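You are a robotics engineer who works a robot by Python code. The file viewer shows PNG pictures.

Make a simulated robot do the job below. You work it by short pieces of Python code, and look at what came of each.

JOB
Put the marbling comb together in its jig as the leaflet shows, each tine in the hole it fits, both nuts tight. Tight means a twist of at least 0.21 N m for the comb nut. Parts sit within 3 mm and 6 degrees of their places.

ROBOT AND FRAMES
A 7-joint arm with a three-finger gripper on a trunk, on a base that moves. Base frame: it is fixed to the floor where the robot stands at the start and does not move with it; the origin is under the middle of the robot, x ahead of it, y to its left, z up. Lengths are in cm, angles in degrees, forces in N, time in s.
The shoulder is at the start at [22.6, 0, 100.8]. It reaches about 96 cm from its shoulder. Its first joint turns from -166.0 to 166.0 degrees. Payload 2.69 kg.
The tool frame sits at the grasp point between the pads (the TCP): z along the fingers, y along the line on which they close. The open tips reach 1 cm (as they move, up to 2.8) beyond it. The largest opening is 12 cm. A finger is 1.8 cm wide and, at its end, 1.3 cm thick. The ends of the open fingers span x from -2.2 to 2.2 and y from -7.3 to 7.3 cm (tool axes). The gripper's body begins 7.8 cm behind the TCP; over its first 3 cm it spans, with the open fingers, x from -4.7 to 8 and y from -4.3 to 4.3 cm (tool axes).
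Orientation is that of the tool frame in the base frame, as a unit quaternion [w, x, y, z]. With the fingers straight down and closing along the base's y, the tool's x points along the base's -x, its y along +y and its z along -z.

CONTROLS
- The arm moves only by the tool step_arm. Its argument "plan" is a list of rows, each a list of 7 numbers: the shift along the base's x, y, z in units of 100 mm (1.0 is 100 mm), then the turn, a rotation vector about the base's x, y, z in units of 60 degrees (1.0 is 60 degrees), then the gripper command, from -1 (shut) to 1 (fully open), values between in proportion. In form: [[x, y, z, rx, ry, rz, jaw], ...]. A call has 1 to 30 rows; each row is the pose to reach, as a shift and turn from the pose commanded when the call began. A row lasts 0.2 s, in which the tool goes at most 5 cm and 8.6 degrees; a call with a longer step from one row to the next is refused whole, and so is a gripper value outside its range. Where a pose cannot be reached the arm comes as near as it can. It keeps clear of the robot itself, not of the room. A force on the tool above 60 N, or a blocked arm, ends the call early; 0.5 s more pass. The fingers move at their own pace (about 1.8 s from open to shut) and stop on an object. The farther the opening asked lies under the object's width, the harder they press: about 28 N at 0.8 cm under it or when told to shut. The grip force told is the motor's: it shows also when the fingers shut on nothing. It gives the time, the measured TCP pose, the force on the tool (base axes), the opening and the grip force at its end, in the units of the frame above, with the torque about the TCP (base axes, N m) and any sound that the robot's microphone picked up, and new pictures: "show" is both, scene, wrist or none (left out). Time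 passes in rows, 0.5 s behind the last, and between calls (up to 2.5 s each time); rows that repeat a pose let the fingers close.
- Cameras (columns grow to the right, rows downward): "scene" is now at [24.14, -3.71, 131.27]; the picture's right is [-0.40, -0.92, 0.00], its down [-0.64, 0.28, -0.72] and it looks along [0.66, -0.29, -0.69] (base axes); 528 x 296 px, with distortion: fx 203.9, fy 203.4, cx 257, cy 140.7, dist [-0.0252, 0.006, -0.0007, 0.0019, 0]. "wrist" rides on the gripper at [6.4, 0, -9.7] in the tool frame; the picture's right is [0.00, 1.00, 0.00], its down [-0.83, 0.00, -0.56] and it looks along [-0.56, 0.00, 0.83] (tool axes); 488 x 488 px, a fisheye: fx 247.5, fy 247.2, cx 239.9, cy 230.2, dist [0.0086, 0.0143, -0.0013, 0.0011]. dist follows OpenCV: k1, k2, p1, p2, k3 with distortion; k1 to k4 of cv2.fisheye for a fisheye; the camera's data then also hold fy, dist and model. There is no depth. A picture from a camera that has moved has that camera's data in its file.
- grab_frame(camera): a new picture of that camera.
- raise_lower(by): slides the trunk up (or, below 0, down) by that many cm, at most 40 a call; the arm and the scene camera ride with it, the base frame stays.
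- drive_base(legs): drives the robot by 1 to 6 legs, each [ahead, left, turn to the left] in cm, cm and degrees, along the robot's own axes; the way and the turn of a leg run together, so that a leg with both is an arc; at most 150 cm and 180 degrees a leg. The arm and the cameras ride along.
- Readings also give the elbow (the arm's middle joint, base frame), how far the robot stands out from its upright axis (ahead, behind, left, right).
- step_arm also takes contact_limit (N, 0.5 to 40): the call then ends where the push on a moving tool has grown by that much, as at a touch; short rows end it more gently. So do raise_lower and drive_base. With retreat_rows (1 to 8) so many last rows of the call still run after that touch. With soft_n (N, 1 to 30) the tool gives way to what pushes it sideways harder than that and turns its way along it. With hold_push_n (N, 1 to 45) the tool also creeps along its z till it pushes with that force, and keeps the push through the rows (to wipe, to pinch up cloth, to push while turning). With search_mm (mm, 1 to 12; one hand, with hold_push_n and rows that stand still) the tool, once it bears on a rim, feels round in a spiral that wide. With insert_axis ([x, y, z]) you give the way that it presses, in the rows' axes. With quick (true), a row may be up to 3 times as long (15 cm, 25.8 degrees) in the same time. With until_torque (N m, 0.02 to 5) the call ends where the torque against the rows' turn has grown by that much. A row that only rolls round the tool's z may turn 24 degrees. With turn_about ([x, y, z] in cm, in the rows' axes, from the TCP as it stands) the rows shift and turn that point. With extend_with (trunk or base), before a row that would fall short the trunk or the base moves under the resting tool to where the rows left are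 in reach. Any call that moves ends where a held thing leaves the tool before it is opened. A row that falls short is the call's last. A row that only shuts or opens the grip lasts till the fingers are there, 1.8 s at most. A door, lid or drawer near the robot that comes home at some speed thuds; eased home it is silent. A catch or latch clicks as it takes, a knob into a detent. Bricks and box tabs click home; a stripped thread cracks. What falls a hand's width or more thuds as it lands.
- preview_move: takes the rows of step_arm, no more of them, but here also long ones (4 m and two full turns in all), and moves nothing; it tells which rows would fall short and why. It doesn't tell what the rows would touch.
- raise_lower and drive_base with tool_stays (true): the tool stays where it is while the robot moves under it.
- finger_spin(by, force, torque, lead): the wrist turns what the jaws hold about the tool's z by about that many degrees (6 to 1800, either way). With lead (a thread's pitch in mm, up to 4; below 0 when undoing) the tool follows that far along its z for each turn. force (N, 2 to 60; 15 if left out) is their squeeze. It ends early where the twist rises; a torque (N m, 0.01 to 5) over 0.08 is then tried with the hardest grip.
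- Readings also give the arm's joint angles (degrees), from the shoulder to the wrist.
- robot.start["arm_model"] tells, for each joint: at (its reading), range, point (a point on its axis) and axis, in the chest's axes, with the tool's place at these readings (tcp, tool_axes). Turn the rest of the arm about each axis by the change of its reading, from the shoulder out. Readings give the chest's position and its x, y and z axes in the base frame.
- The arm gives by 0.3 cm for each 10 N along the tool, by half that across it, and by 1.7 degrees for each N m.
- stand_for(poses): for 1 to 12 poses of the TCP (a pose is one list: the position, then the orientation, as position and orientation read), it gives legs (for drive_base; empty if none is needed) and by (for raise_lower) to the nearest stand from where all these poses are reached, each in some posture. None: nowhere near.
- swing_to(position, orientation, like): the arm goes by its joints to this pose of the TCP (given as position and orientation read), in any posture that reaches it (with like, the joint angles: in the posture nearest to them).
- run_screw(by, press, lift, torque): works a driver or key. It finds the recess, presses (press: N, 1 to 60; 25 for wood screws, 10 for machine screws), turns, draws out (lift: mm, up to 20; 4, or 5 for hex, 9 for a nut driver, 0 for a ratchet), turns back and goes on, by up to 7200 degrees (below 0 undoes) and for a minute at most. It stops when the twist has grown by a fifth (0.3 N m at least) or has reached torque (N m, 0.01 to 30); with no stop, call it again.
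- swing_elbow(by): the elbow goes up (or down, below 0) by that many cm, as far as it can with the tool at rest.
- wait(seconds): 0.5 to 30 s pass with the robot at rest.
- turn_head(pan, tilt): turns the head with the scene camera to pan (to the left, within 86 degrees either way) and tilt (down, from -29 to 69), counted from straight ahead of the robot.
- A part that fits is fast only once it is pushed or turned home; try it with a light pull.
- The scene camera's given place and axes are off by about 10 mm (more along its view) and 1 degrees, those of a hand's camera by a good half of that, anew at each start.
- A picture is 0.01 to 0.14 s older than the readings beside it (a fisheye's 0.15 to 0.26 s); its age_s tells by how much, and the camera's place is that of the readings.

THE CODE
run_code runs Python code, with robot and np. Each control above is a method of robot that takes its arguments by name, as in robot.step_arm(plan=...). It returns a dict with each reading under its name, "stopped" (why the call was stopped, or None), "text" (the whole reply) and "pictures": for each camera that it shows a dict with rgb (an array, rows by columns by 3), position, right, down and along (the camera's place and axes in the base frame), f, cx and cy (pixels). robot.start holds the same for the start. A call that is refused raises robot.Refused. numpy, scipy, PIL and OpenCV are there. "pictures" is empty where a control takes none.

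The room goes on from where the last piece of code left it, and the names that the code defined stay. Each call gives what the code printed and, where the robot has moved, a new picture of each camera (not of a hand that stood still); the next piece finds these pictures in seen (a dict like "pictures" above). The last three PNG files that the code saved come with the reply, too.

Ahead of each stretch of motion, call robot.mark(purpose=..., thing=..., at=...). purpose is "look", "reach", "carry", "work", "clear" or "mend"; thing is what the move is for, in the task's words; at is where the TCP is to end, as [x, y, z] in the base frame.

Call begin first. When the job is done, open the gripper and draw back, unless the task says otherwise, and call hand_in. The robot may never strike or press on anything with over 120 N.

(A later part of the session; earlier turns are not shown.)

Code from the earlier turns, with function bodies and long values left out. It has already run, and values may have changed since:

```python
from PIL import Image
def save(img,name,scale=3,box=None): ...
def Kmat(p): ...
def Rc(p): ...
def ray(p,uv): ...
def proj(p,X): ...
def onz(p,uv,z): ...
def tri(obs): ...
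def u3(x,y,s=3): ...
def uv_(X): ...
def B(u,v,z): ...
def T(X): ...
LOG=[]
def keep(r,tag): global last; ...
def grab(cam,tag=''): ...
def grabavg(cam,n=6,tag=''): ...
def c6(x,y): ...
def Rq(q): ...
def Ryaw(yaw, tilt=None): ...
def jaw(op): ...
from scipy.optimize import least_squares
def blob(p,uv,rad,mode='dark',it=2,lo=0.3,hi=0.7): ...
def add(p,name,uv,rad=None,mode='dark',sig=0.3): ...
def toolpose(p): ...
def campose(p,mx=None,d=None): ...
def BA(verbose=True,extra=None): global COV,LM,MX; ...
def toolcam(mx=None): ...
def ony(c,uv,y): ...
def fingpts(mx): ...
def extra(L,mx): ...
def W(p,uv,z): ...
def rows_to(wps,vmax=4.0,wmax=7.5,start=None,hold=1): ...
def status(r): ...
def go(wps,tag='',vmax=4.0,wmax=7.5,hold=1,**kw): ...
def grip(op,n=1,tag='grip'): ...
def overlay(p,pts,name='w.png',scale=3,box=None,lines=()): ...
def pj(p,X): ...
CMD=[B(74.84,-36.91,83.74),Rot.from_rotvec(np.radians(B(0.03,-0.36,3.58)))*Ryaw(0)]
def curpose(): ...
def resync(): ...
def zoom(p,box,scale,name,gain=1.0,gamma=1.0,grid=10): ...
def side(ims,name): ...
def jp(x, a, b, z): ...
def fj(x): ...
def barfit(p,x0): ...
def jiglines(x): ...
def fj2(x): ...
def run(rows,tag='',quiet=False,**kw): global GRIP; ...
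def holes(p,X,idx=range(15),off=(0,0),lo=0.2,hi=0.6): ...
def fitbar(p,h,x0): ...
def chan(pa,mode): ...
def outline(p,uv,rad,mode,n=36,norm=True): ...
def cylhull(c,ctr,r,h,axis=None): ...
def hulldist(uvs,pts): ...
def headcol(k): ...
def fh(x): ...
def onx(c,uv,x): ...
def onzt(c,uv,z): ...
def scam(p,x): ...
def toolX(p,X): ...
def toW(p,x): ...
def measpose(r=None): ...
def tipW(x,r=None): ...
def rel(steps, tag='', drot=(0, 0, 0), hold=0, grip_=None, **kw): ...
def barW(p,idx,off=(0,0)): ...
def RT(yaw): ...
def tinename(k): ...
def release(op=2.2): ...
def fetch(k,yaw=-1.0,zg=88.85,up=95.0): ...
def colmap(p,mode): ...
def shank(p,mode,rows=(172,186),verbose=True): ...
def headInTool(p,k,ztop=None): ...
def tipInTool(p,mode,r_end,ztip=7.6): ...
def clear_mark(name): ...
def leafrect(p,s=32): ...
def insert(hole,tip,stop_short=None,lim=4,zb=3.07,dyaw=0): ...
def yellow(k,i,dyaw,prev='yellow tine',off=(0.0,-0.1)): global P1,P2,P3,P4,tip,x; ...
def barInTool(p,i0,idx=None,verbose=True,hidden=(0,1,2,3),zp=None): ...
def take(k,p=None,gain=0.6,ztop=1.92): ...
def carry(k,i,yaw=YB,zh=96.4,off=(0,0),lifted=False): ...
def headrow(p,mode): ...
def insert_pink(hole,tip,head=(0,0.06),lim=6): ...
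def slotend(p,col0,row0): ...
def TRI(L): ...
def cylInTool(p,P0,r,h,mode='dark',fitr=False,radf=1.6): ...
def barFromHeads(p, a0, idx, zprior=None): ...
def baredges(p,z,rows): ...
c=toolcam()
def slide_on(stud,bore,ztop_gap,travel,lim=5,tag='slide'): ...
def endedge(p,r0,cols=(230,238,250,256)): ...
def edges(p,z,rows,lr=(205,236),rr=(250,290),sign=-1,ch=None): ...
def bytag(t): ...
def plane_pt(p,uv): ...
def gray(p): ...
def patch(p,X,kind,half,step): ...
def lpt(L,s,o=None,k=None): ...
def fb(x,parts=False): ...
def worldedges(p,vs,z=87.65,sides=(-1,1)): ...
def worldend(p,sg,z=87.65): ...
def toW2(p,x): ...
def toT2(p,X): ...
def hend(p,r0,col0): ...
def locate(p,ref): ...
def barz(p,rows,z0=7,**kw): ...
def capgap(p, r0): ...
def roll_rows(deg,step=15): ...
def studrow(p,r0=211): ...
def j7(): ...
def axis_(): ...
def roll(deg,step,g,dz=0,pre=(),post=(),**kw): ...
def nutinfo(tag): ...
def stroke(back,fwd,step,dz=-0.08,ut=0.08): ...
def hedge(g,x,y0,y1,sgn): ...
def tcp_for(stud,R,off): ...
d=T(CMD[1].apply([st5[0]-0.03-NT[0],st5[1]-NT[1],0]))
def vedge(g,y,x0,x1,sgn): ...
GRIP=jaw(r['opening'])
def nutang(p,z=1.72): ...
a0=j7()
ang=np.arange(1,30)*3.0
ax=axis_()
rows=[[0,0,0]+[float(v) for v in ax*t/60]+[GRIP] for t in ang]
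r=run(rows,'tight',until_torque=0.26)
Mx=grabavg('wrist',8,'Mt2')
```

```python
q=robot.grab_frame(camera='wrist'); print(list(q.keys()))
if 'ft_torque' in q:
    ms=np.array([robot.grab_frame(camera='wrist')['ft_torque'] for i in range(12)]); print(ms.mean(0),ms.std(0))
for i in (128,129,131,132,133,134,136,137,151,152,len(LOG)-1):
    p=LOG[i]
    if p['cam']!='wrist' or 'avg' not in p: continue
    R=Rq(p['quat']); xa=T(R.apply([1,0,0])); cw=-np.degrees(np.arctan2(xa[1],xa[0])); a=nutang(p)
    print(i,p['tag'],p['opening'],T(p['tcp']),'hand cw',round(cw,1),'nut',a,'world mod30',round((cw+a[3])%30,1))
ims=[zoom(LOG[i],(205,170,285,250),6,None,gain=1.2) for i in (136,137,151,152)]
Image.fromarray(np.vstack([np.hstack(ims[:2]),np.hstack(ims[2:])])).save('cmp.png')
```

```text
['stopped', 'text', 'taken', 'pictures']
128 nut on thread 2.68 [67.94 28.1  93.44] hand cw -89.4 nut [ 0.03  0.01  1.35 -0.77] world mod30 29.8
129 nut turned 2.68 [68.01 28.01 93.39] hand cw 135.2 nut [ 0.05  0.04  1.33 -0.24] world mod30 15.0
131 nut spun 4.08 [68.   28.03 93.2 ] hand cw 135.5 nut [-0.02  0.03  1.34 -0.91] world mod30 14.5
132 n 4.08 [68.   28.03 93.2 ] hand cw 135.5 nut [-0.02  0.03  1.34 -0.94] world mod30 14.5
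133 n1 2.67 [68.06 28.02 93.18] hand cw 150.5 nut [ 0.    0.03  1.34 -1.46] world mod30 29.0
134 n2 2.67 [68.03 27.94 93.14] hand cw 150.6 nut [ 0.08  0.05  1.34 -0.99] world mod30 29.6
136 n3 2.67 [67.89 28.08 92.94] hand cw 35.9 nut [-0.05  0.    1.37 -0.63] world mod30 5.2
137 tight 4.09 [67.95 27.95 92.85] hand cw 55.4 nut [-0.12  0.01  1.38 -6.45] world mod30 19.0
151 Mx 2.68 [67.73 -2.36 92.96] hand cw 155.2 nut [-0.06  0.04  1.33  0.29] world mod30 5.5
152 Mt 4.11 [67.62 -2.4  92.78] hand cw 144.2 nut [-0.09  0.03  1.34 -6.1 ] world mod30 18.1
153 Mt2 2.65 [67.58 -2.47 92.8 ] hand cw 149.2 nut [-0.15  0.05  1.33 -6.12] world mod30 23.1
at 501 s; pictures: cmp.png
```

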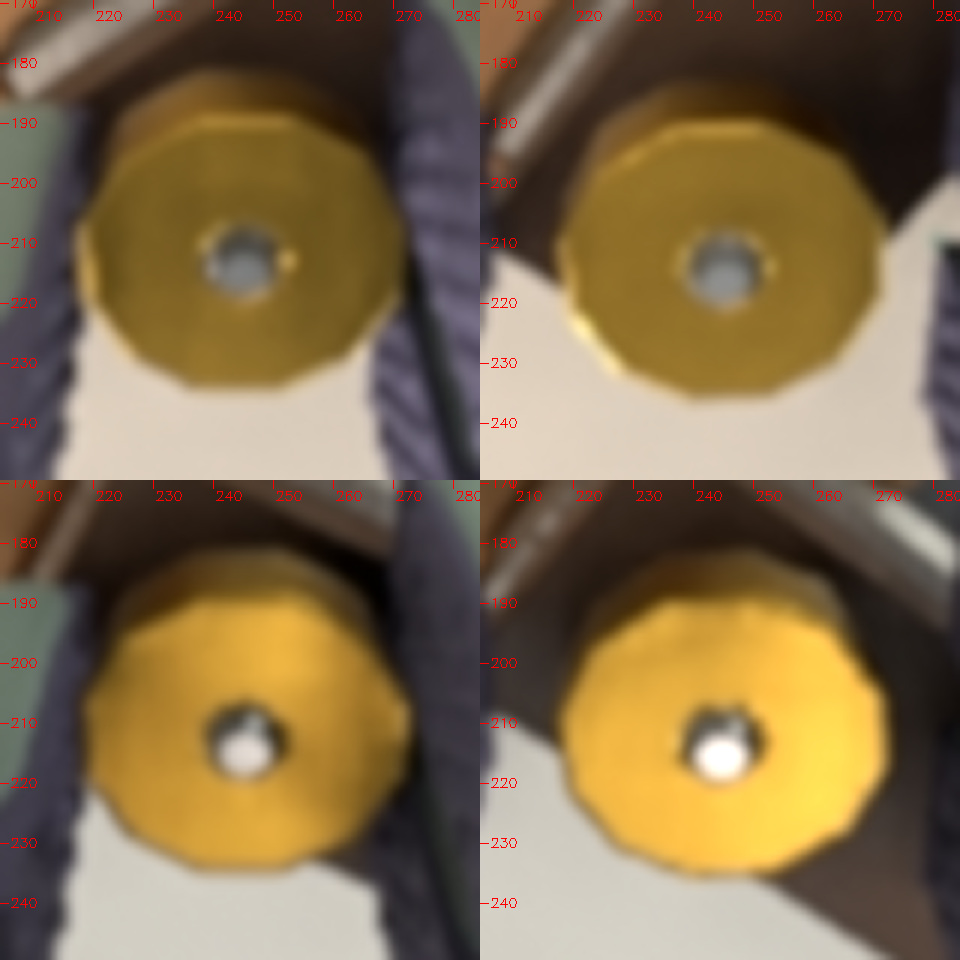

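```python
ax=axis_(); a0=j7()
rows=[[0,0,0]+[float(v) for v in ax*t/60]+[-1.0] for t in (1.5,3,4.5,6,7,7)]
r=run(rows,'check',until_torque=0.42); print('turned j7',j7()-a0, r.get('sound'))
ms=[r['ft_torque']]+[keep(robot.wait(seconds=0.5),'w')['ft_torque'] for i in range(3)]; print(np.array(ms)[:,2])
Mx=grabavg('wrist',8,'Mt3'); a=nutang(Mx); xa=T(Rq(Mx['quat']).apply([1,0,0])); cw=-np.degrees(np.arctan2(xa[1],xa[0])); print(a,cw,(cw+a[3])%30)
zoom(Mx,(195,160,295,260),9,'m10.png',gain=1.3)
```

```text
t 503.9 uvz [67.59 -2.48 92.81] rot [ -0.3    0.2  -65.77] F [-0.87 -0.25  0.1 ] M [0.04 0.02 0.07] open 2.72 grip 22.7 stopped None
   joints [-93.7, 103.0, 70.2, 123.7, 67.6, 98.8, 121.5] elbow [ 36.9   15.05 109.83] trunk 3.2
   meas-cmd [ 0.   -0.01  0.01] [-0.03  0.11  0.46]
turned j7 6.0 None
[0.07 0.1  0.07 0.1 ]
[-0.16  0.05  1.33 -9.19] 155.76667499434197 26.57667499434197
at 505 s; pictures: scene, wrist, m10.png
```

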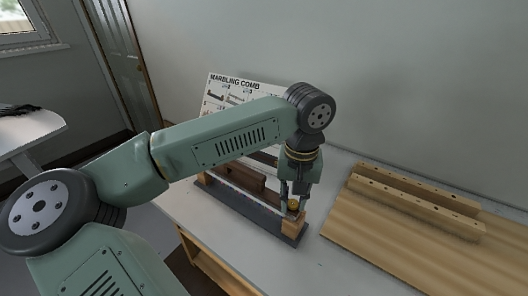

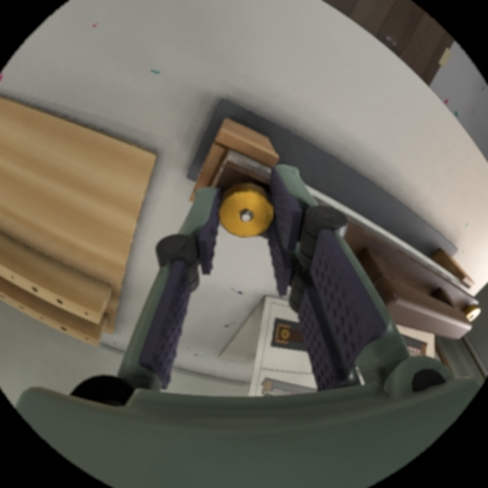

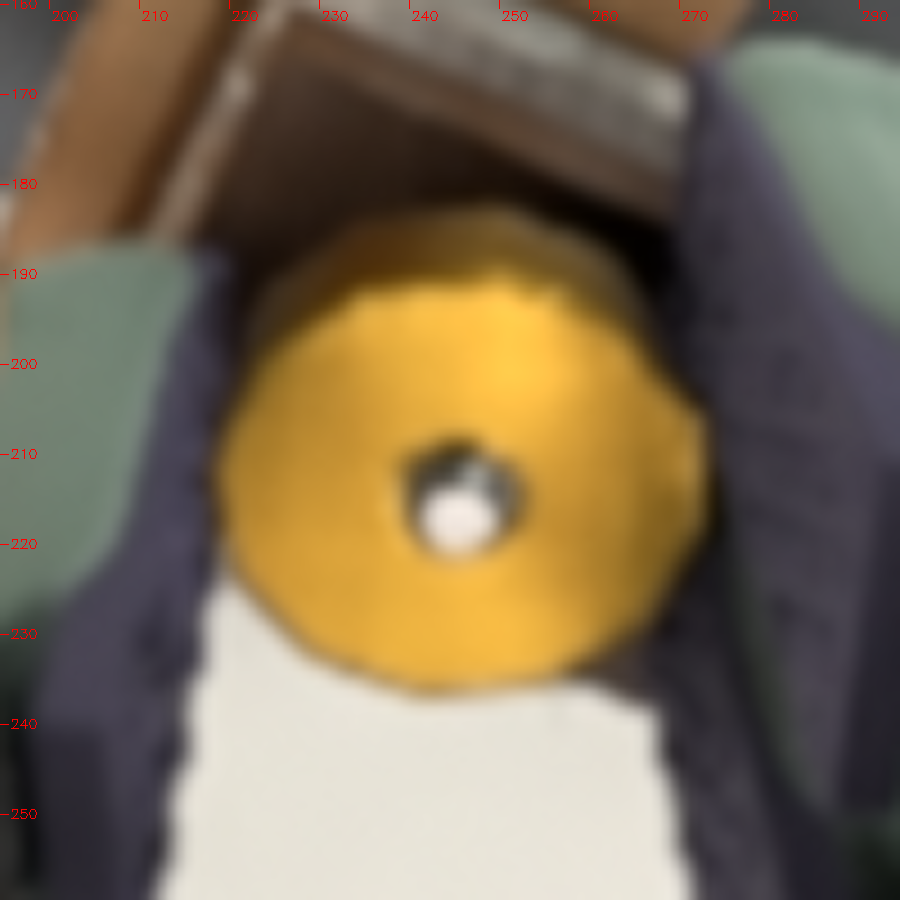

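```python
def nutworld(tag):
    p=grabavg('wrist',10,tag); a=nutang(p); xa=T(Rq(p['quat']).apply([1,0,0])); cw=-np.degrees(np.arctan2(xa[1],xa[0])); print('  ',tag,'nut in hand',a,'hand cw',round(cw,1),'nut world mod 30',round((cw+a[3])%30,1)); return p,a
robot.mark(purpose='work',thing='second comb nut',at=[float(v) for v in last['position']])
run(roll(-39,20,jaw(3.6),pre=(jaw(3.6),),post=(-1.0,)),'square',quiet=True); print(last['ft_torque'])
Ma,a=nutworld('sq'); a0=j7(); ax=axis_()
rows=[[0,0,0]+[float(v) for v in ax*t/60]+[-1.0] for t in np.arange(1,8)*2.0]
r=run(rows,'tight',until_torque=0.25); print(r['text'][:260]); print(r.get('sound'))
Mb,a=nutworld('after')
Image.fromarray(np.hstack([zoom(p,(205,170,285,250),8,None,gain=1.2) for p in (Ma,Mb)])).save('cmp.png')
```

```text
square t 507.5 [67.6  -2.46 92.82] F [ 0.78 -0.33  0.4 ] open 2.67 27.4 err [0.01 0.02 0.02] [-0.13  0.05  0.23]  
[-0.03, 0.01, -0.04]
   sq nut in hand [-0.13  0.04  1.36  0.32] hand cw 117.0 nut world mod 30 27.3
t 508.6 uvz [67.62 -2.48 92.78] rot [ -0.32  -0.06 -29.68] F [-0.22 -0.52  0.5 ] M [ 0.05  0.03 -0.05] open 2.67 grip 28.4 stopped stopped in row 3: the torque grew by the amount asked; the commanded pose is now the measured one
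   joints [-95.7, 108.6, 72.9, 123.8, 64.8, 93.1, 88.0] elbow [ 35.53  13.52 112.68] trunk 3.1
   > stopped in row 3: the torque grew by the amount asked; the commanded pose is now the measured one
   meas-cmd [0. 0. 0.] [0. 0. 0.]
time: 508.6
position: [61.57, -28.06, 92.78]
orientation: [-0.002, -0.325, 0.946, -0.002]
contact_force: [-0.4, -0.4, 0.5]
ft_torque: [0.06, 0.01, -0.05]
opening: 2.67
grasp_force: 28.4
joint angles: [-95.7, 108.6, 72.9, 123.8, 64.8, 93.1, 88.0]
elbow: [38.0, 
None
   after nut in hand [-0.13  0.05  1.36 -2.27] hand cw 119.7 nut world mod 30 27.4
at 509 s; pictures: scene, wrist, cmp.png
```

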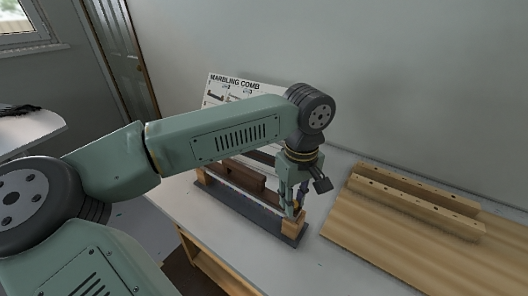

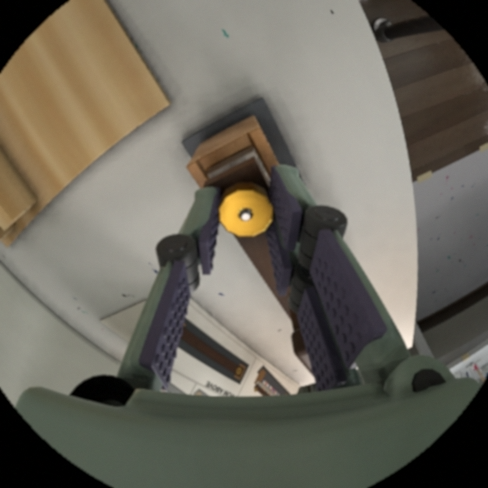

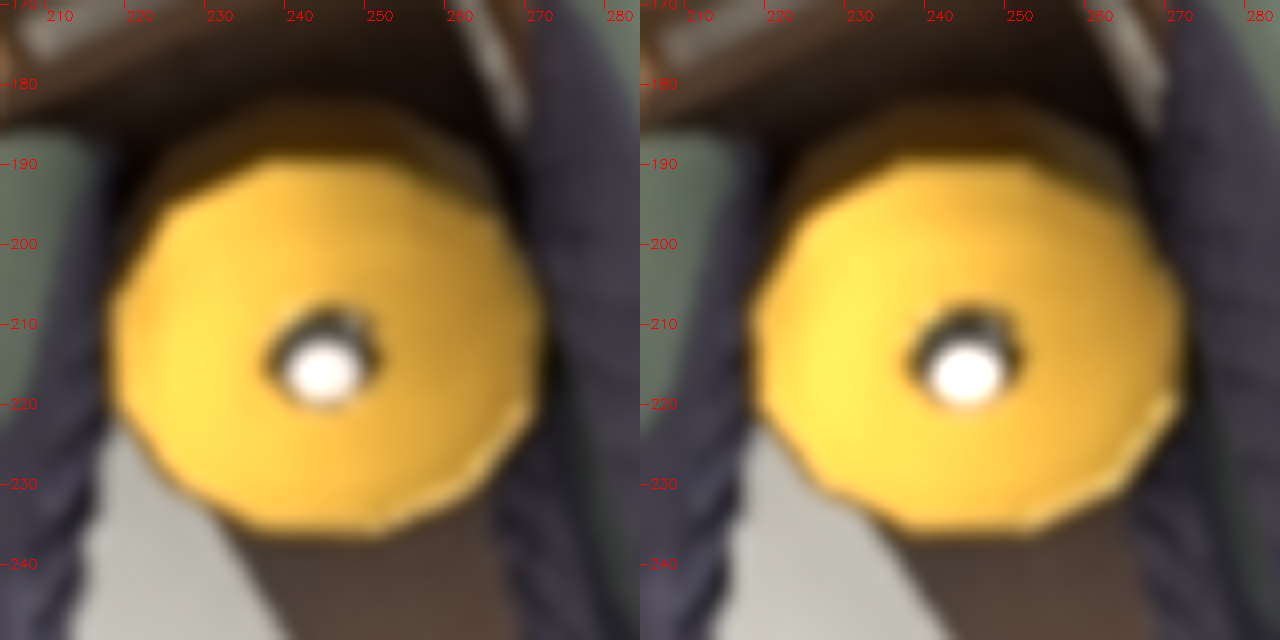

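```python
N1=np.array([67.97,28.0]); p0=T(CMD[0]); Rc=CMD[1]; R1=Ryaw(90-109.0)
xa=T(R1.apply([1,0,0])); print('cw',-np.degrees(np.arctan2(xa[1],xa[0])))
R1=Ryaw(-19.0)
g41=jaw(4.2)
robot.mark(purpose='clear',thing='second comb nut',at=[float(v) for v in B(p0[0],p0[1],97)])
release(4.2)
wps=[((p0[0],p0[1],96.0),Rc,g41,2.0),((67.7,0.5,100.5),Rc,g41,3.5),((67.9,24.5,100.5),R1,g41,4.0),((N1[0],N1[1],98.0),R1,g41,3.0),((N1[0],N1[1],95.0),R1,g41,1.5)]
rows=rows_to(wps,4.0,7.5,hold=2); pv=robot.preview_move(plan=rows)['text']; print(len(rows),pv)
if 'every row is in reach' in pv:
    robot.mark(purpose='reach',thing='first comb nut',at=[float(v) for v in B(N1[0],N1[1],92.9)])
    r=run(rows,'to nut 1')
    Mc=grabavg('wrist',8,'n1 hover'); zoom(Mc,(195,140,295,240),9,'m10.png',gain=1.4)
```

```text
cw 109.0
open t 509.3 [67.47 -2.33 92.9 ] F [ 0.21 -0.07 -0.43] open 4.16 0.1 err [-0.15  0.15  0.12] [ 0. -0.  0.]  
17 every row is in reach
t 512.9 uvz [67.78 28.08 95.29] rot [  0.26  -0.03 -19.19] F [0.46 0.31 0.  ] M [-0.01  0.02 -0.03] open 4.16 grip 0.0 stopped None
   joints [-95.6, 104.1, 79.4, 76.3, 78.7, 103.4, 125.7] elbow [ 35.5   14.53 109.7 ] trunk 3.1
   meas-cmd [-0.19  0.08  0.29] [ 0.25 -0.07 -0.19]
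at 513 s; pictures: scene, wrist, m10.png
```

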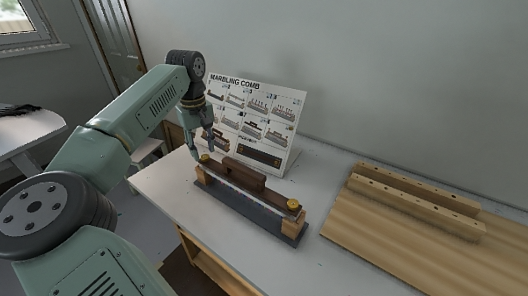

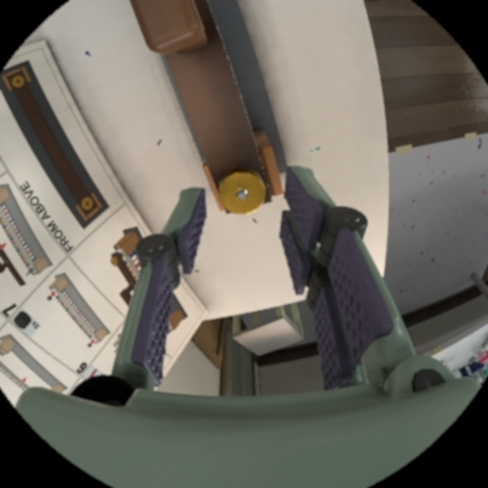

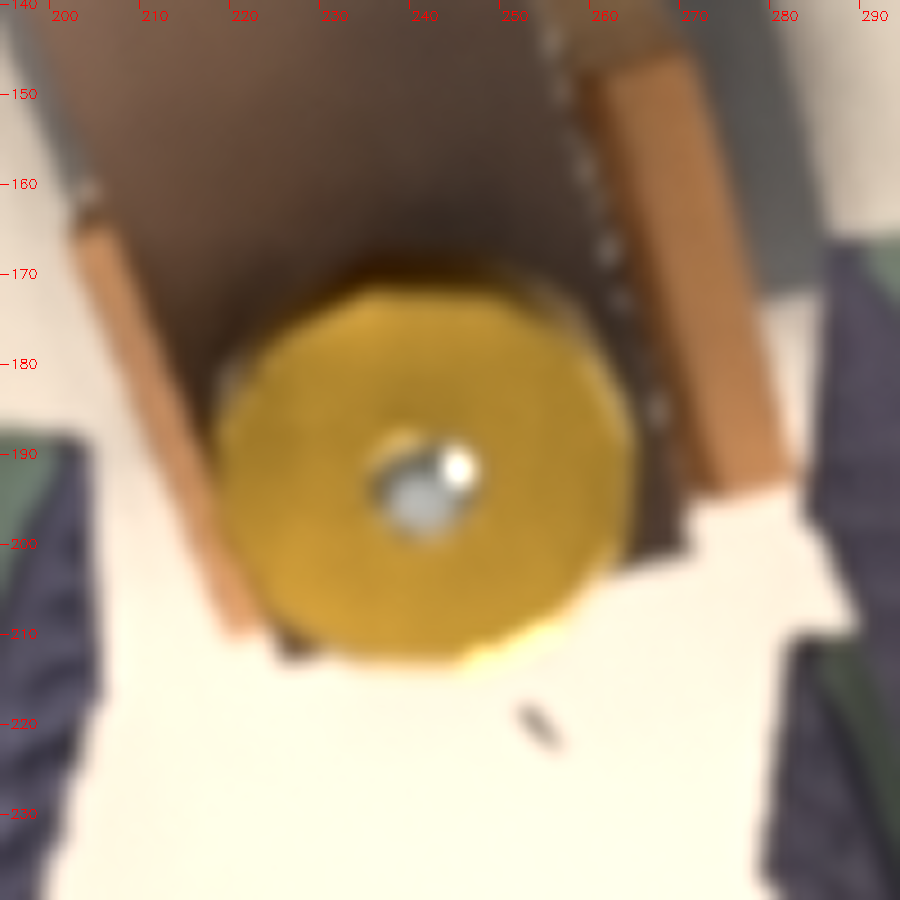

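```python
q=onzt(c,[(241.7,193.6)],4.1)[0]; print(q)
d=T(CMD[1].apply([q[0]+0.05,q[1]-0.02,0]))*0.8; p0=T(CMD[0]); print(d)
r=go([((p0[0]+d[0],p0[1]+d[1],p0[2]-1.0),R1,g41,0.5),((p0[0]+d[0],p0[1]+d[1],p0[2]-2.3),R1,jaw(3.7),0.5)],'down',hold=1,contact_limit=4,quiet=True)
Ma,a=nutworld('n1 before'); zoom(Ma,(195,160,295,260),9,'m10.png',gain=1.3)
if not r['stopped'] and abs(a[0])<0.25 and abs(a[1])<0.12:
    robot.mark(purpose='work',thing='first comb nut',at=[float(v) for v in last['position']])
    run([[0,0,0,0,0,0,-1.0]],'grip',quiet=True); print(last['ft_torque'])
    ax=axis_(); rows=[[0,0,0]+[float(v) for v in ax*t/60]+[-1.0] for t in np.arange(1,8)*2.0]
    r=run(rows,'tight',until_torque=0.27)
    Mb,a=nutworld('n1 after')
    Image.fromarray(np.hstack([zoom(p,(205,170,285,250),8,None,gain=1.2) for p in (Ma,Mb)])).save('m10.png')
```

```text
Traceback (most recent call last):
  File "code133", line 1, in <module>
    q=onzt(c,[(241.7,193.6)],4.1)[0]; print(q)
      ~~~~^^^^^^^^^^^^^^^^^^^^^^^
  File "code30", line 6, in onzt
    d=ray(c,uv); t=(z-c['position'][2])/d[:,2]; return c['position']+d*t[:,None]
  File "code2", line 17, in ray
    d=d@Rc(p); d/=np.linalg.norm(d,axis=1,keepdims=True)
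        ~~^^^
TypeError: 'scipy.spatial.transform._rotation.Rotation' object is not callable
at 513 s; pictures: none, as the robot has not moved
```

```python
def Rc(p): return np.array([p['right'],p['down'],p['along']],float)
print(onzt(c,[(244.2,165.56)],7.48), nutang(Mb))
print(onzt(c,[(241.7,193.6)],4.1))
```

```text
[[0.5  0.08 7.48]] [-0.13  0.05  1.36 -2.27]
[[-0.11 -0.12  4.1 ]]
at 513 s; pictures: none, as the robot has not moved
```

```python
q=onzt(c,[(241.7,193.6)],4.1)[0]
d=T(CMD[1].apply([q[0]+0.05,q[1]-0.02,0]))*0.8; p0=T(CMD[0]); print(d)
r=go([((p0[0]+d[0],p0[1]+d[1],p0[2]-1.0),R1,g41,0.5),((p0[0]+d[0],p0[1]+d[1],p0[2]-2.3),R1,jaw(3.7),0.5)],'down',hold=1,contact_limit=4,quiet=True)
Ma,a=nutworld('n1 before'); zoom(Ma,(195,160,295,260),9,'m10.png',gain=1.3)
if not r['stopped'] and abs(a[0])<0.25 and abs(a[1])<0.12:
    robot.mark(purpose='work',thing='first comb nut',at=[float(v) for v in last['position']])
    run([[0,0,0,0,0,0,-1.0]],'grip',quiet=True); print(last['ft_torque'])
    ax=axis_(); rows=[[0,0,0]+[float(v) for v in ax*t/60]+[-1.0] for t in np.arange(1,8)*2.0]
    r=run(rows,'tight',until_torque=0.27)
    Mb,a=nutworld('n1 after')
    Image.fromarray(np.hstack([zoom(p,(205,170,285,250),8,None,gain=1.2) for p in (Ma,Mb)])).save('m10.png')
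```

```text
[0.12 0.01 0.  ]
down t 514.7 [68.06 28.06 92.82] F [ 0.66 -0.81  0.4 ] open 3.72 0.7 err [-0.03  0.06  0.12] [ 0.25 -0.07 -0.19]  
   n1 before nut in hand [-0.02 -0.05  1.37  1.81] hand cw 109.2 nut world mod 30 21.0
grip t 515.5 [68.07 28.06 92.83] F [ 0.55 -0.04  0.82] open 2.72 28.2 err [-0.02  0.05  0.13] [ 0.25 -0.07 -0.19]  
[-0.03, -0.04, 0.02]
t 517.7 uvz [68.09 28.03 92.83] rot [ -0.03   0.16 -32.58] F [-0.34  0.29  6.5 ] M [0.04 0.05 0.05] open 2.68 grip 27.7 stopped None
   joints [-95.9, 101.7, 80.1, 77.9, 80.3, 102.1, 138.5] elbow [ 35.47  15.23 108.24] trunk 3.1
   meas-cmd [-0.01  0.02  0.13] [0.01 0.16 0.42]
   n1 after nut in hand [-0.02  0.04  1.35 -0.1 ] hand cw 122.6 nut world mod 30 2.5
at 518 s; pictures: scene, wrist, m10.png
```

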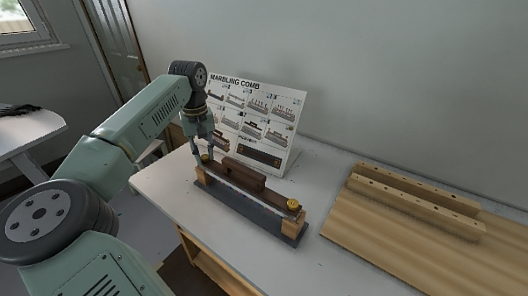

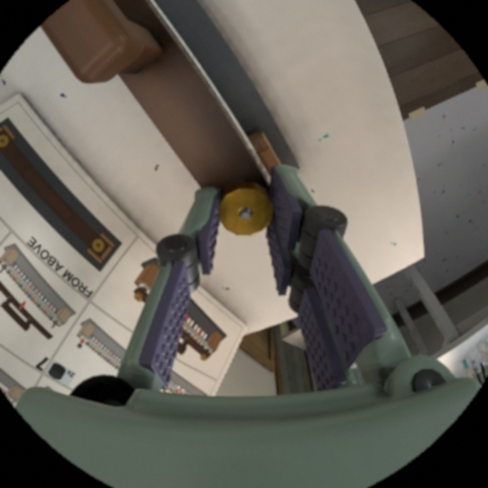

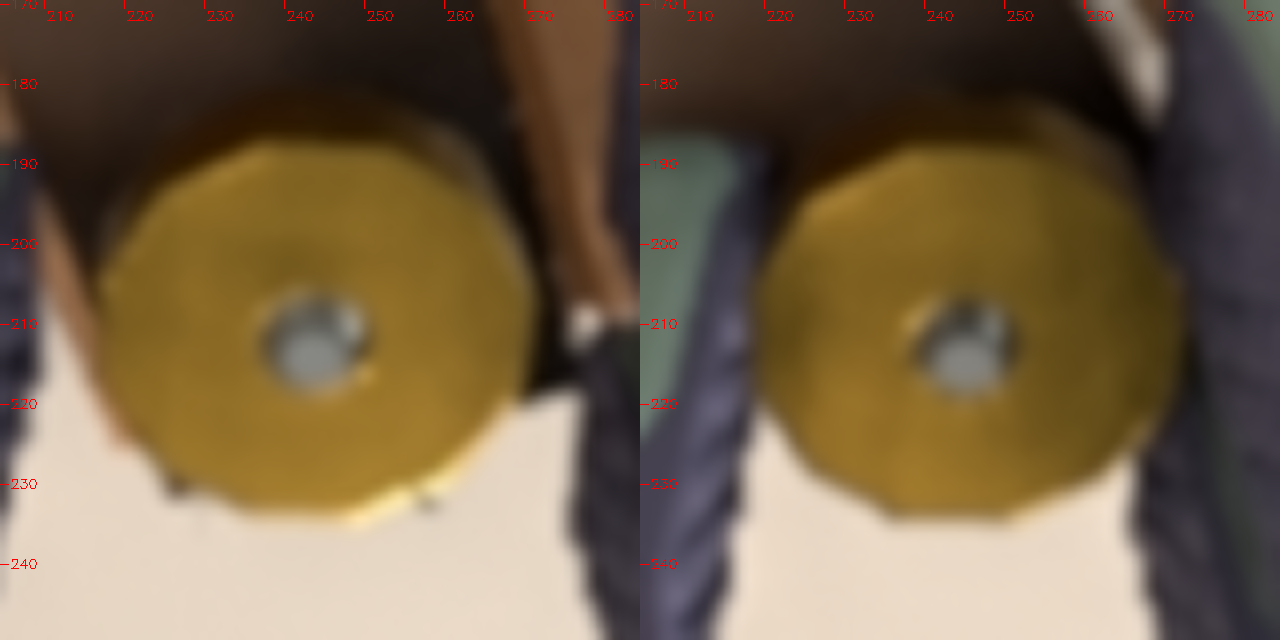

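```python
ax=axis_(); rows=[[0,0,0.012]+[float(v) for v in ax*t/60]+[-1.0] for t in np.arange(1,15)*2.0]
r=run(rows,'tight',until_torque=0.22)
Mb,a=nutworld('n1 after2')
zoom(Mb,(195,160,295,260),9,'m10.png',gain=1.3)
```

```text
t 521.2 uvz [68.03 28.05 92.8 ] rot [ -0.16  -0.03 -45.  ] F [-0.11 -0.26 -0.2 ] M [ 0.01 -0.02 -0.05] open 2.68 grip 27.9 stopped stopped in row 7: the torque grew by the amount asked; the commanded pose is now the measured one
   joints [-96.0, 101.3, 79.5, 78.2, 80.8, 102.4, 150.7] elbow [ 35.29  15.16 108.29] trunk 3.2
   > stopped in row 7: the torque grew by the amount asked; the commanded pose is now the measured one
   meas-cmd [0. 0. 0.] [0. 0. 0.]
   n1 after2 nut in hand [-0.08  0.04  1.35 -2.37] hand cw 135.0 nut world mod 30 12.6
at 521 s; pictures: scene, wrist, m10.png
```

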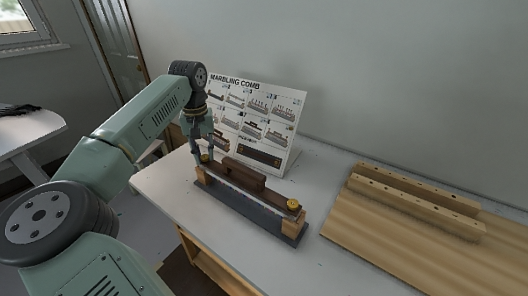

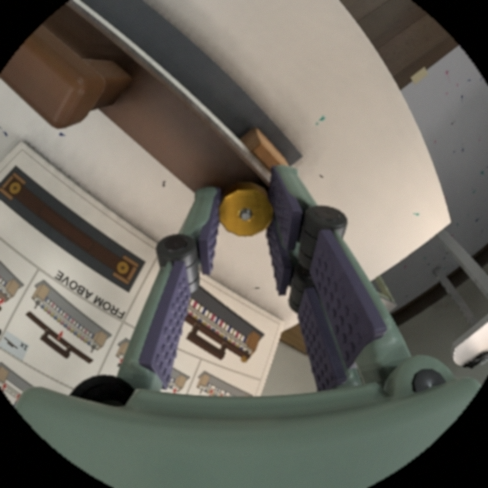

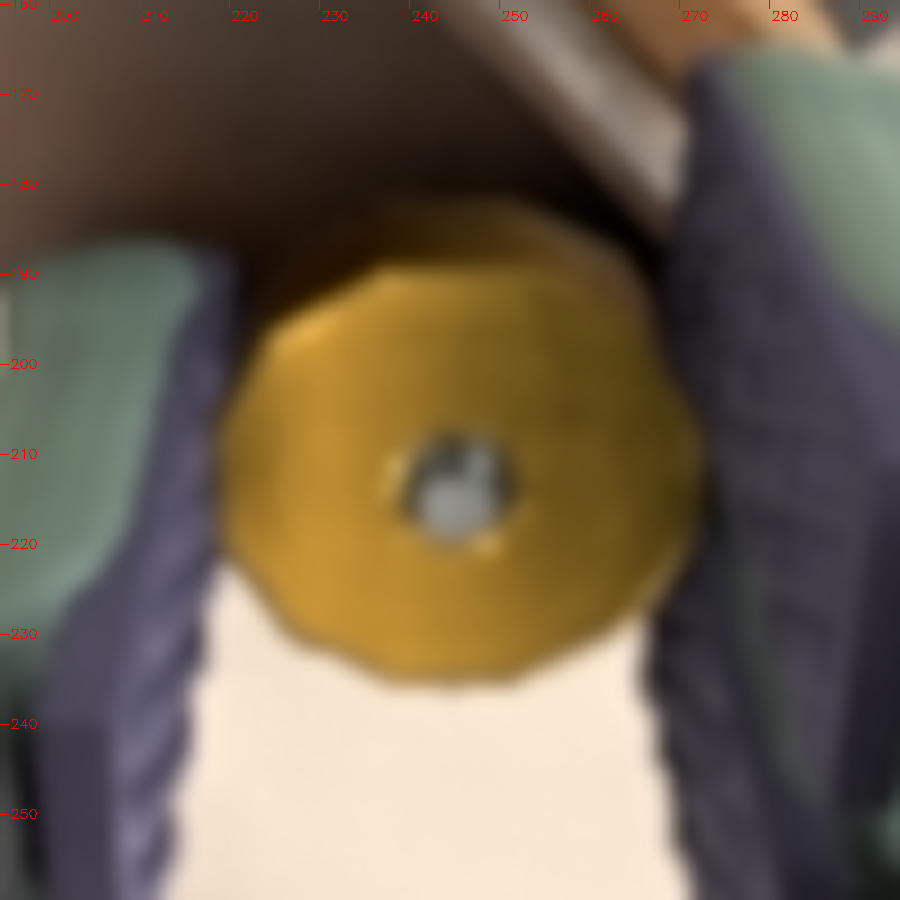

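```python
ax=axis_(); rows=[[0,0,0]+[float(v) for v in ax*t/60]+[-1.0] for t in np.arange(1,9)*2.0]
r=run(rows,'confirm',until_torque=0.30)
Mb,a=nutworld('n1 after3')
zoom(Mb,(195,160,295,260),9,'m10.png',gain=1.3)
```

```text
t 522.1 uvz [68.05 28.04 92.8 ] rot [ -0.07  -0.1  -46.75] F [-0.42 -0.28 -0.7 ] M [-0.04 -0.01 -0.11] open 2.68 grip 28.2 stopped stopped in row 3: the torque grew by the amount asked; the commanded pose is now the measured one
   joints [-96.0, 101.2, 79.4, 78.2, 80.8, 102.5, 152.5] elbow [ 34.96  15.38 107.94] trunk 3.2
   > stopped in row 3: the torque grew by the amount asked; the commanded pose is now the measured one
   meas-cmd [0. 0. 0.] [0. 0. 0.]
   n1 after3 nut in hand [-0.09  0.04  1.35 -3.08] hand cw 136.8 nut world mod 30 13.7
at 522 s; pictures: scene, wrist, m10.png
```

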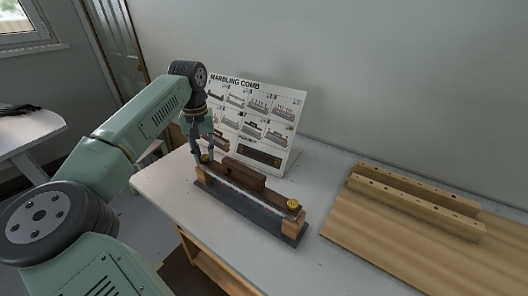

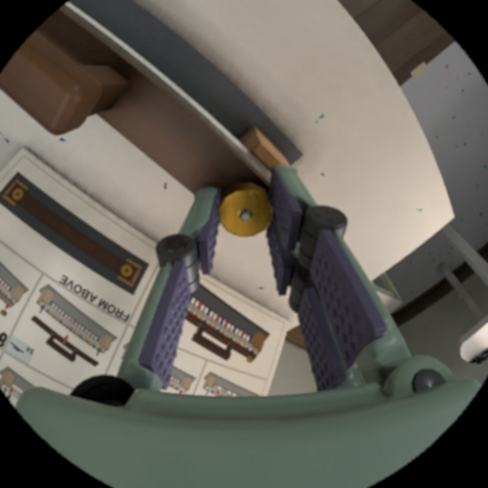

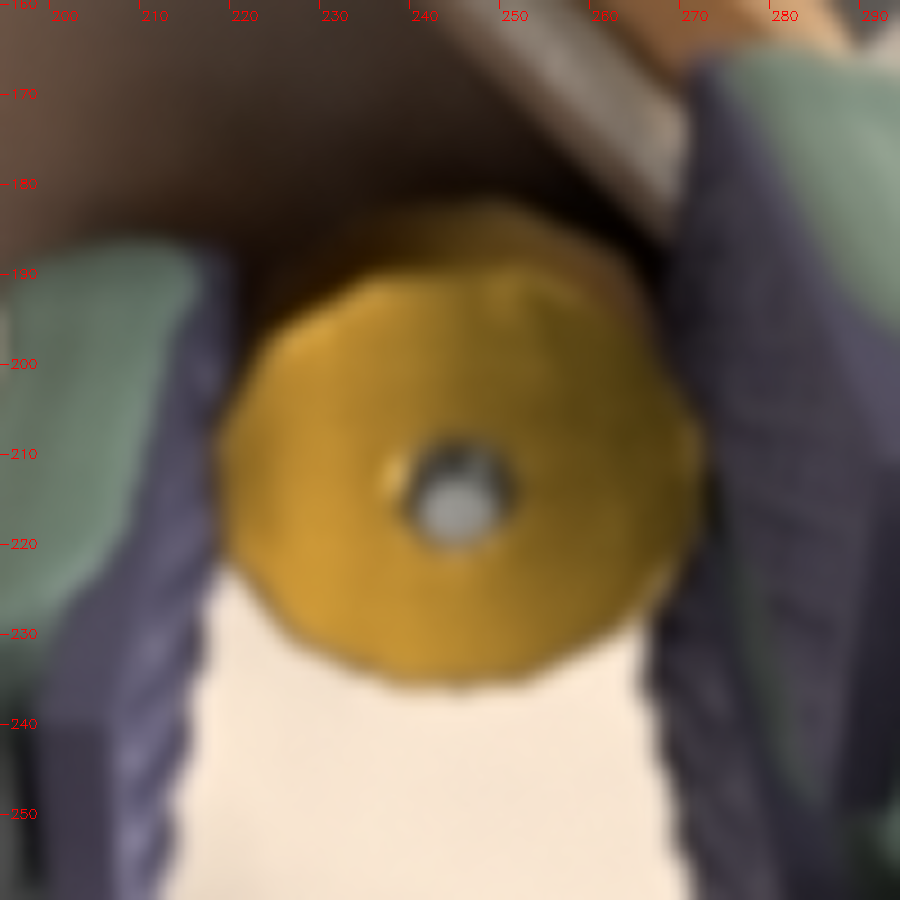

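```python
p0=T(CMD[0]); Rnow=CMD[1]
robot.mark(purpose='clear',thing='first comb nut',at=[float(v) for v in B(55,27,108)])
release(4.2)
wps=[((p0[0],p0[1],97.0),Rnow,jaw(4.6),2.0),((65,28,103),Rnow,jaw(9),3.5),((55,27,108),Rnow,1.0,3.5)]
rows=rows_to(wps,4.0,7.5,hold=2); pv=robot.preview_move(plan=rows)['text']; print(len(rows),pv)
if 'every row is in reach' in pv:
    r=run(rows,'back')
    SF=grabavg('scene',10,'final'); zoom(SF,(180,135,320,255),8,'sf.png',gain=1.3)
    WF=grabavg('wrist',8,'final'); zoom(WF,(0,0,488,300),2.5,'wf.png',gain=1.3,grid=50)
```

```text
open t 522.8 [68.05 28.04 92.8 ] F [-0.04 -0.18 -0.2 ] open 4.15 0.1 err [0. 0. 0.] [ 0.06 -0.1   0.36]  
11 would fall short: row 9, 10, 11 (row 9: the arm would meet the robot's body; short by 1.3 cm and 0.0 degrees; another posture of the arm reaches the last pose; with extend_with the robot looks for a place from which the rows are in reach)
at 523 s; pictures: scene, wrist
```

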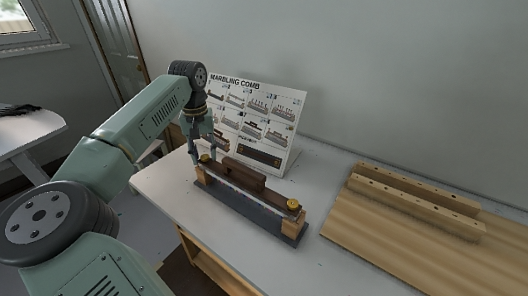

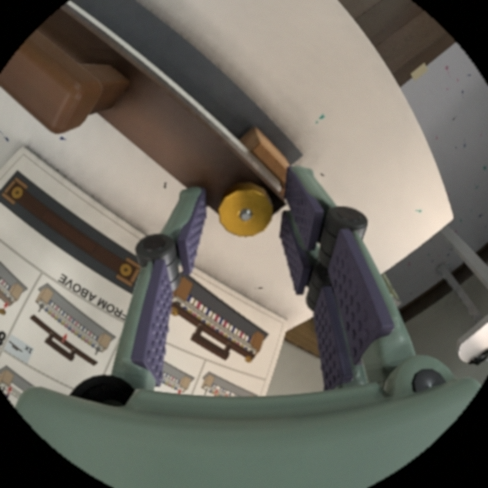

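```python
for end in [(60,26,110),(62,24,110),(64,26,110)]:
    wps=[((p0[0],p0[1],97.0),Rnow,jaw(4.6),2.0),((66,27.5,103),Rnow,jaw(9),3.5),(end,Rnow,1.0,3.5)]
    rows=rows_to(wps,4.0,7.5,hold=3); pv=robot.preview_move(plan=rows)['text']; print(end,len(rows),pv)
    if 'every row is in reach' in pv:
        robot.mark(purpose='clear',thing='first comb nut',at=[float(v) for v in B(*end)])
        r=run(rows,'back')
        SF=grabavg('scene',10,'final'); zoom(SF,(180,135,320,255),8,'sf.png',gain=1.3)
        WF=grabavg('wrist',8,'final'); zoom(WF,(0,0,488,300),2.5,'wf.png',gain=1.3,grid=50)
        break
```

```text
(60, 26, 110) 12 would fall short: row 7, 8, 9, 10, 11, 12 (row 7: the arm would meet the robot's body; short by 0.6 cm and 0.0 degrees; another posture of the arm reaches the last pose; with extend_with the robot looks for a place from which the rows are in reach)
(62, 24, 110) 11 would fall short: row 7, 8, 9, 10, 11 (row 7: the arm would meet the robot's body; short by 1.7 cm and 0.0 degrees; another posture of the arm reaches the last pose; with extend_with the robot looks for a place from which the rows are in reach)
(64, 26, 110) 11 would fall short: row 7, 8, 9, 10, 11 (row 7: the arm would meet the robot's body; short by 2.1 cm and 0.0 degrees; another posture of the arm reaches the last pose; with extend_with the robot looks for a place from which the rows are in reach)
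at 523 s; pictures: scene, wrist
```

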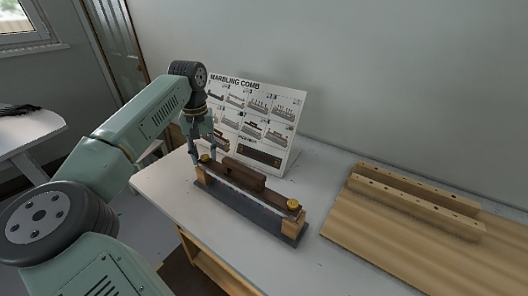

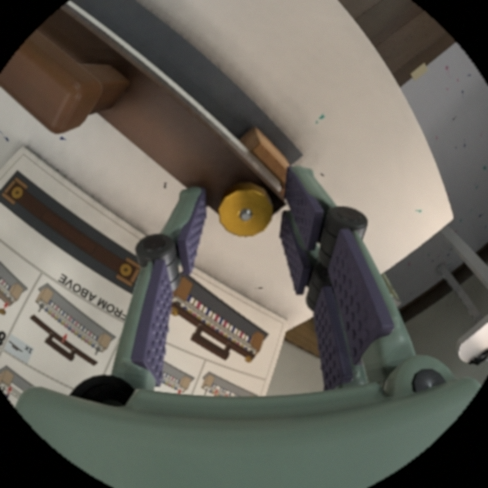

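```python
for end in [(56,27,103.5),(57,24,103.5),(58,30,103),(60,27,103),(62,26,102)]:
    wps=[((p0[0],p0[1],97.0),Rnow,jaw(4.6),2.0),((65.5,27.8,101.5),Rnow,jaw(8),3.0),(end,Rnow,1.0,3.0)]
    rows=rows_to(wps,4.0,7.5,hold=3); pv=robot.preview_move(plan=rows)['text']; print(end,len(rows),pv)
    if 'every row is in reach' in pv:
        robot.mark(purpose='clear',thing='first comb nut',at=[float(v) for v in B(*end)])
        r=run(rows,'back')
        SF=grabavg('scene',10,'final'); zoom(SF,(180,135,320,255),8,'sf.png',gain=1.3)
        WF=grabavg('wrist',8,'final'); zoom(WF,(0,0,488,300),2.5,'wf.png',gain=1.3,grid=50)
        break
```

```text
(56, 27, 103.5) 12 every row is in reach
t 525.3 uvz [ 56.05  26.8  103.7 ] rot [  0.1   -0.07 -46.51] F [-0.07 -0.25  0.13] M [-0.   -0.02 -0.02] open 11.95 grip 0.0 stopped None
   joints [-111.5, 107.7, 68.2, 85.0, 73.0, 112.1, 156.1] elbow [ 26.07  12.76 112.99] trunk 3.2
   meas-cmd [ 0.05 -0.2   0.2 ] [ 0.16 -0.03  0.25]
at 525 s; pictures: scene, wrist, sf.png, wf.png
```

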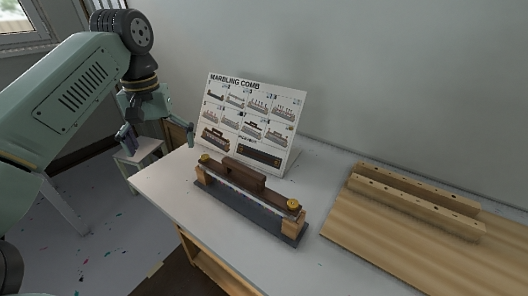

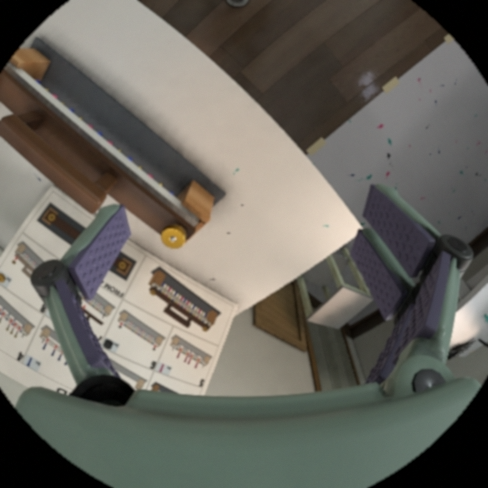

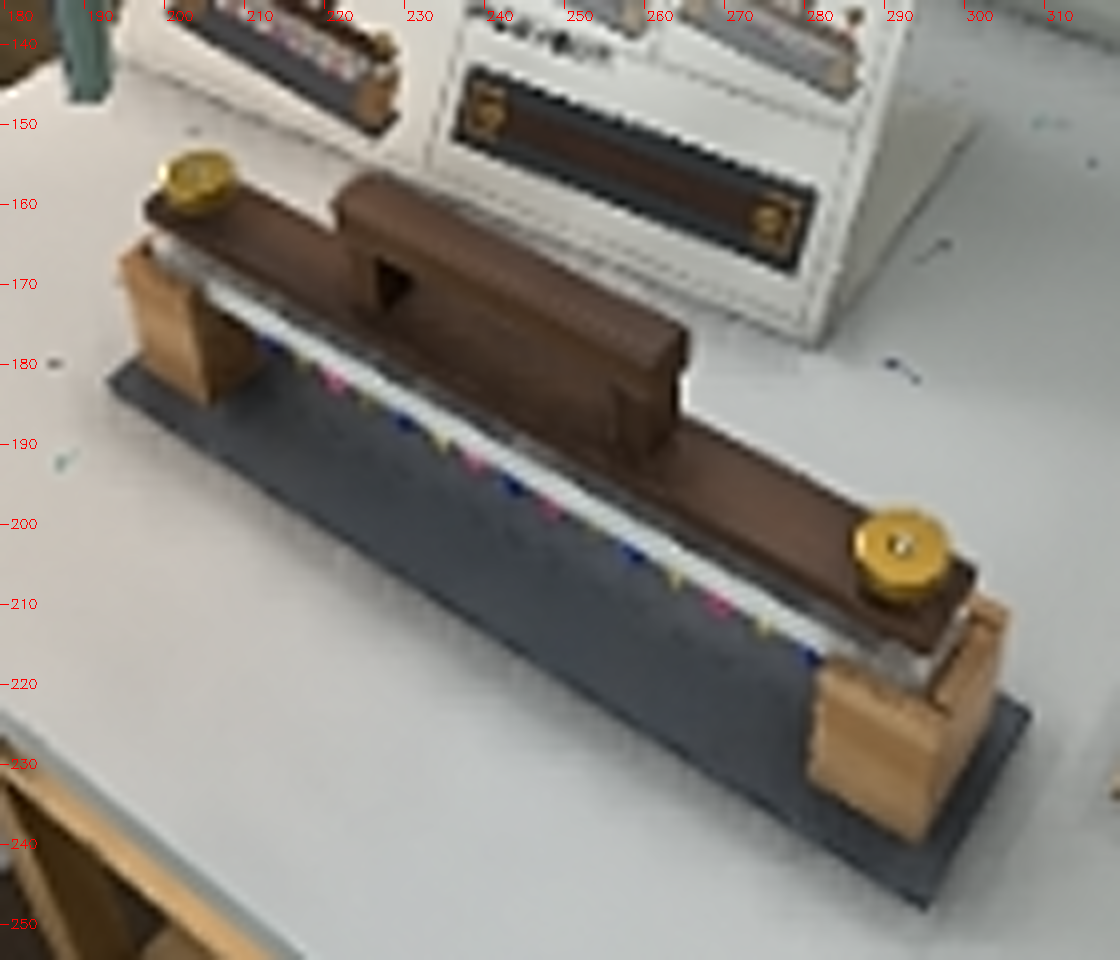

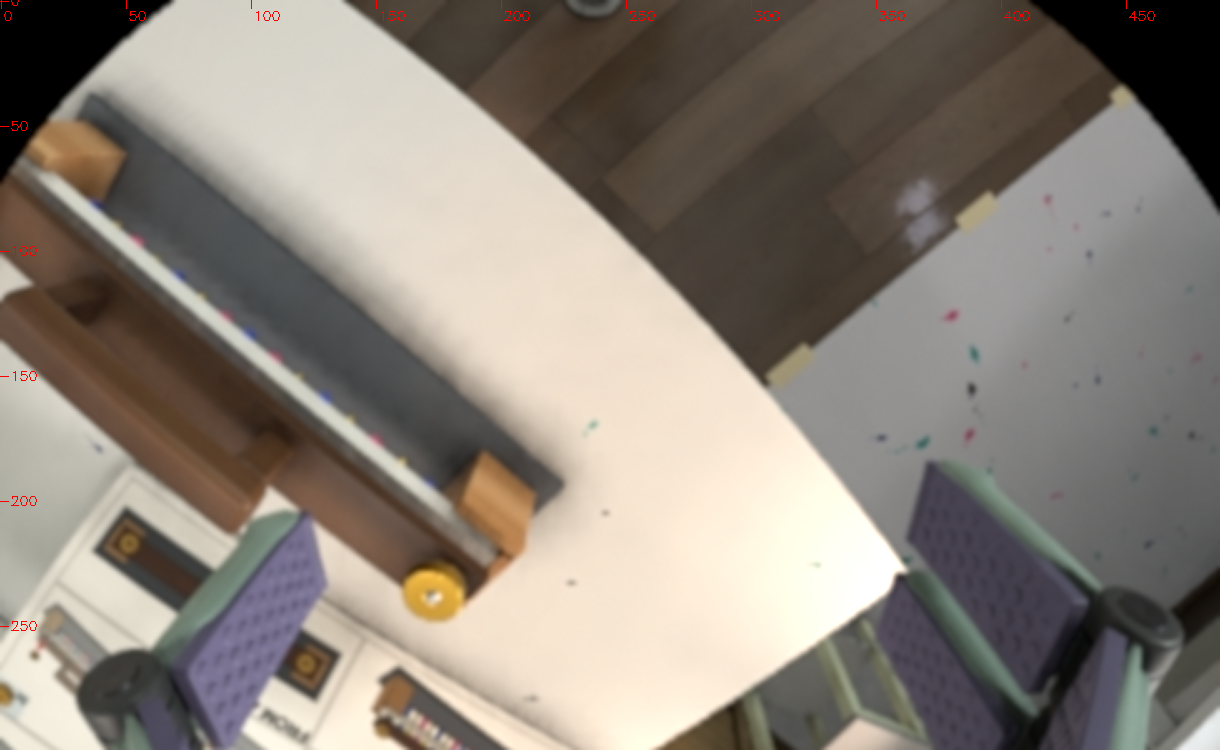

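Request:
hand_in()

```text
Handed in.
```

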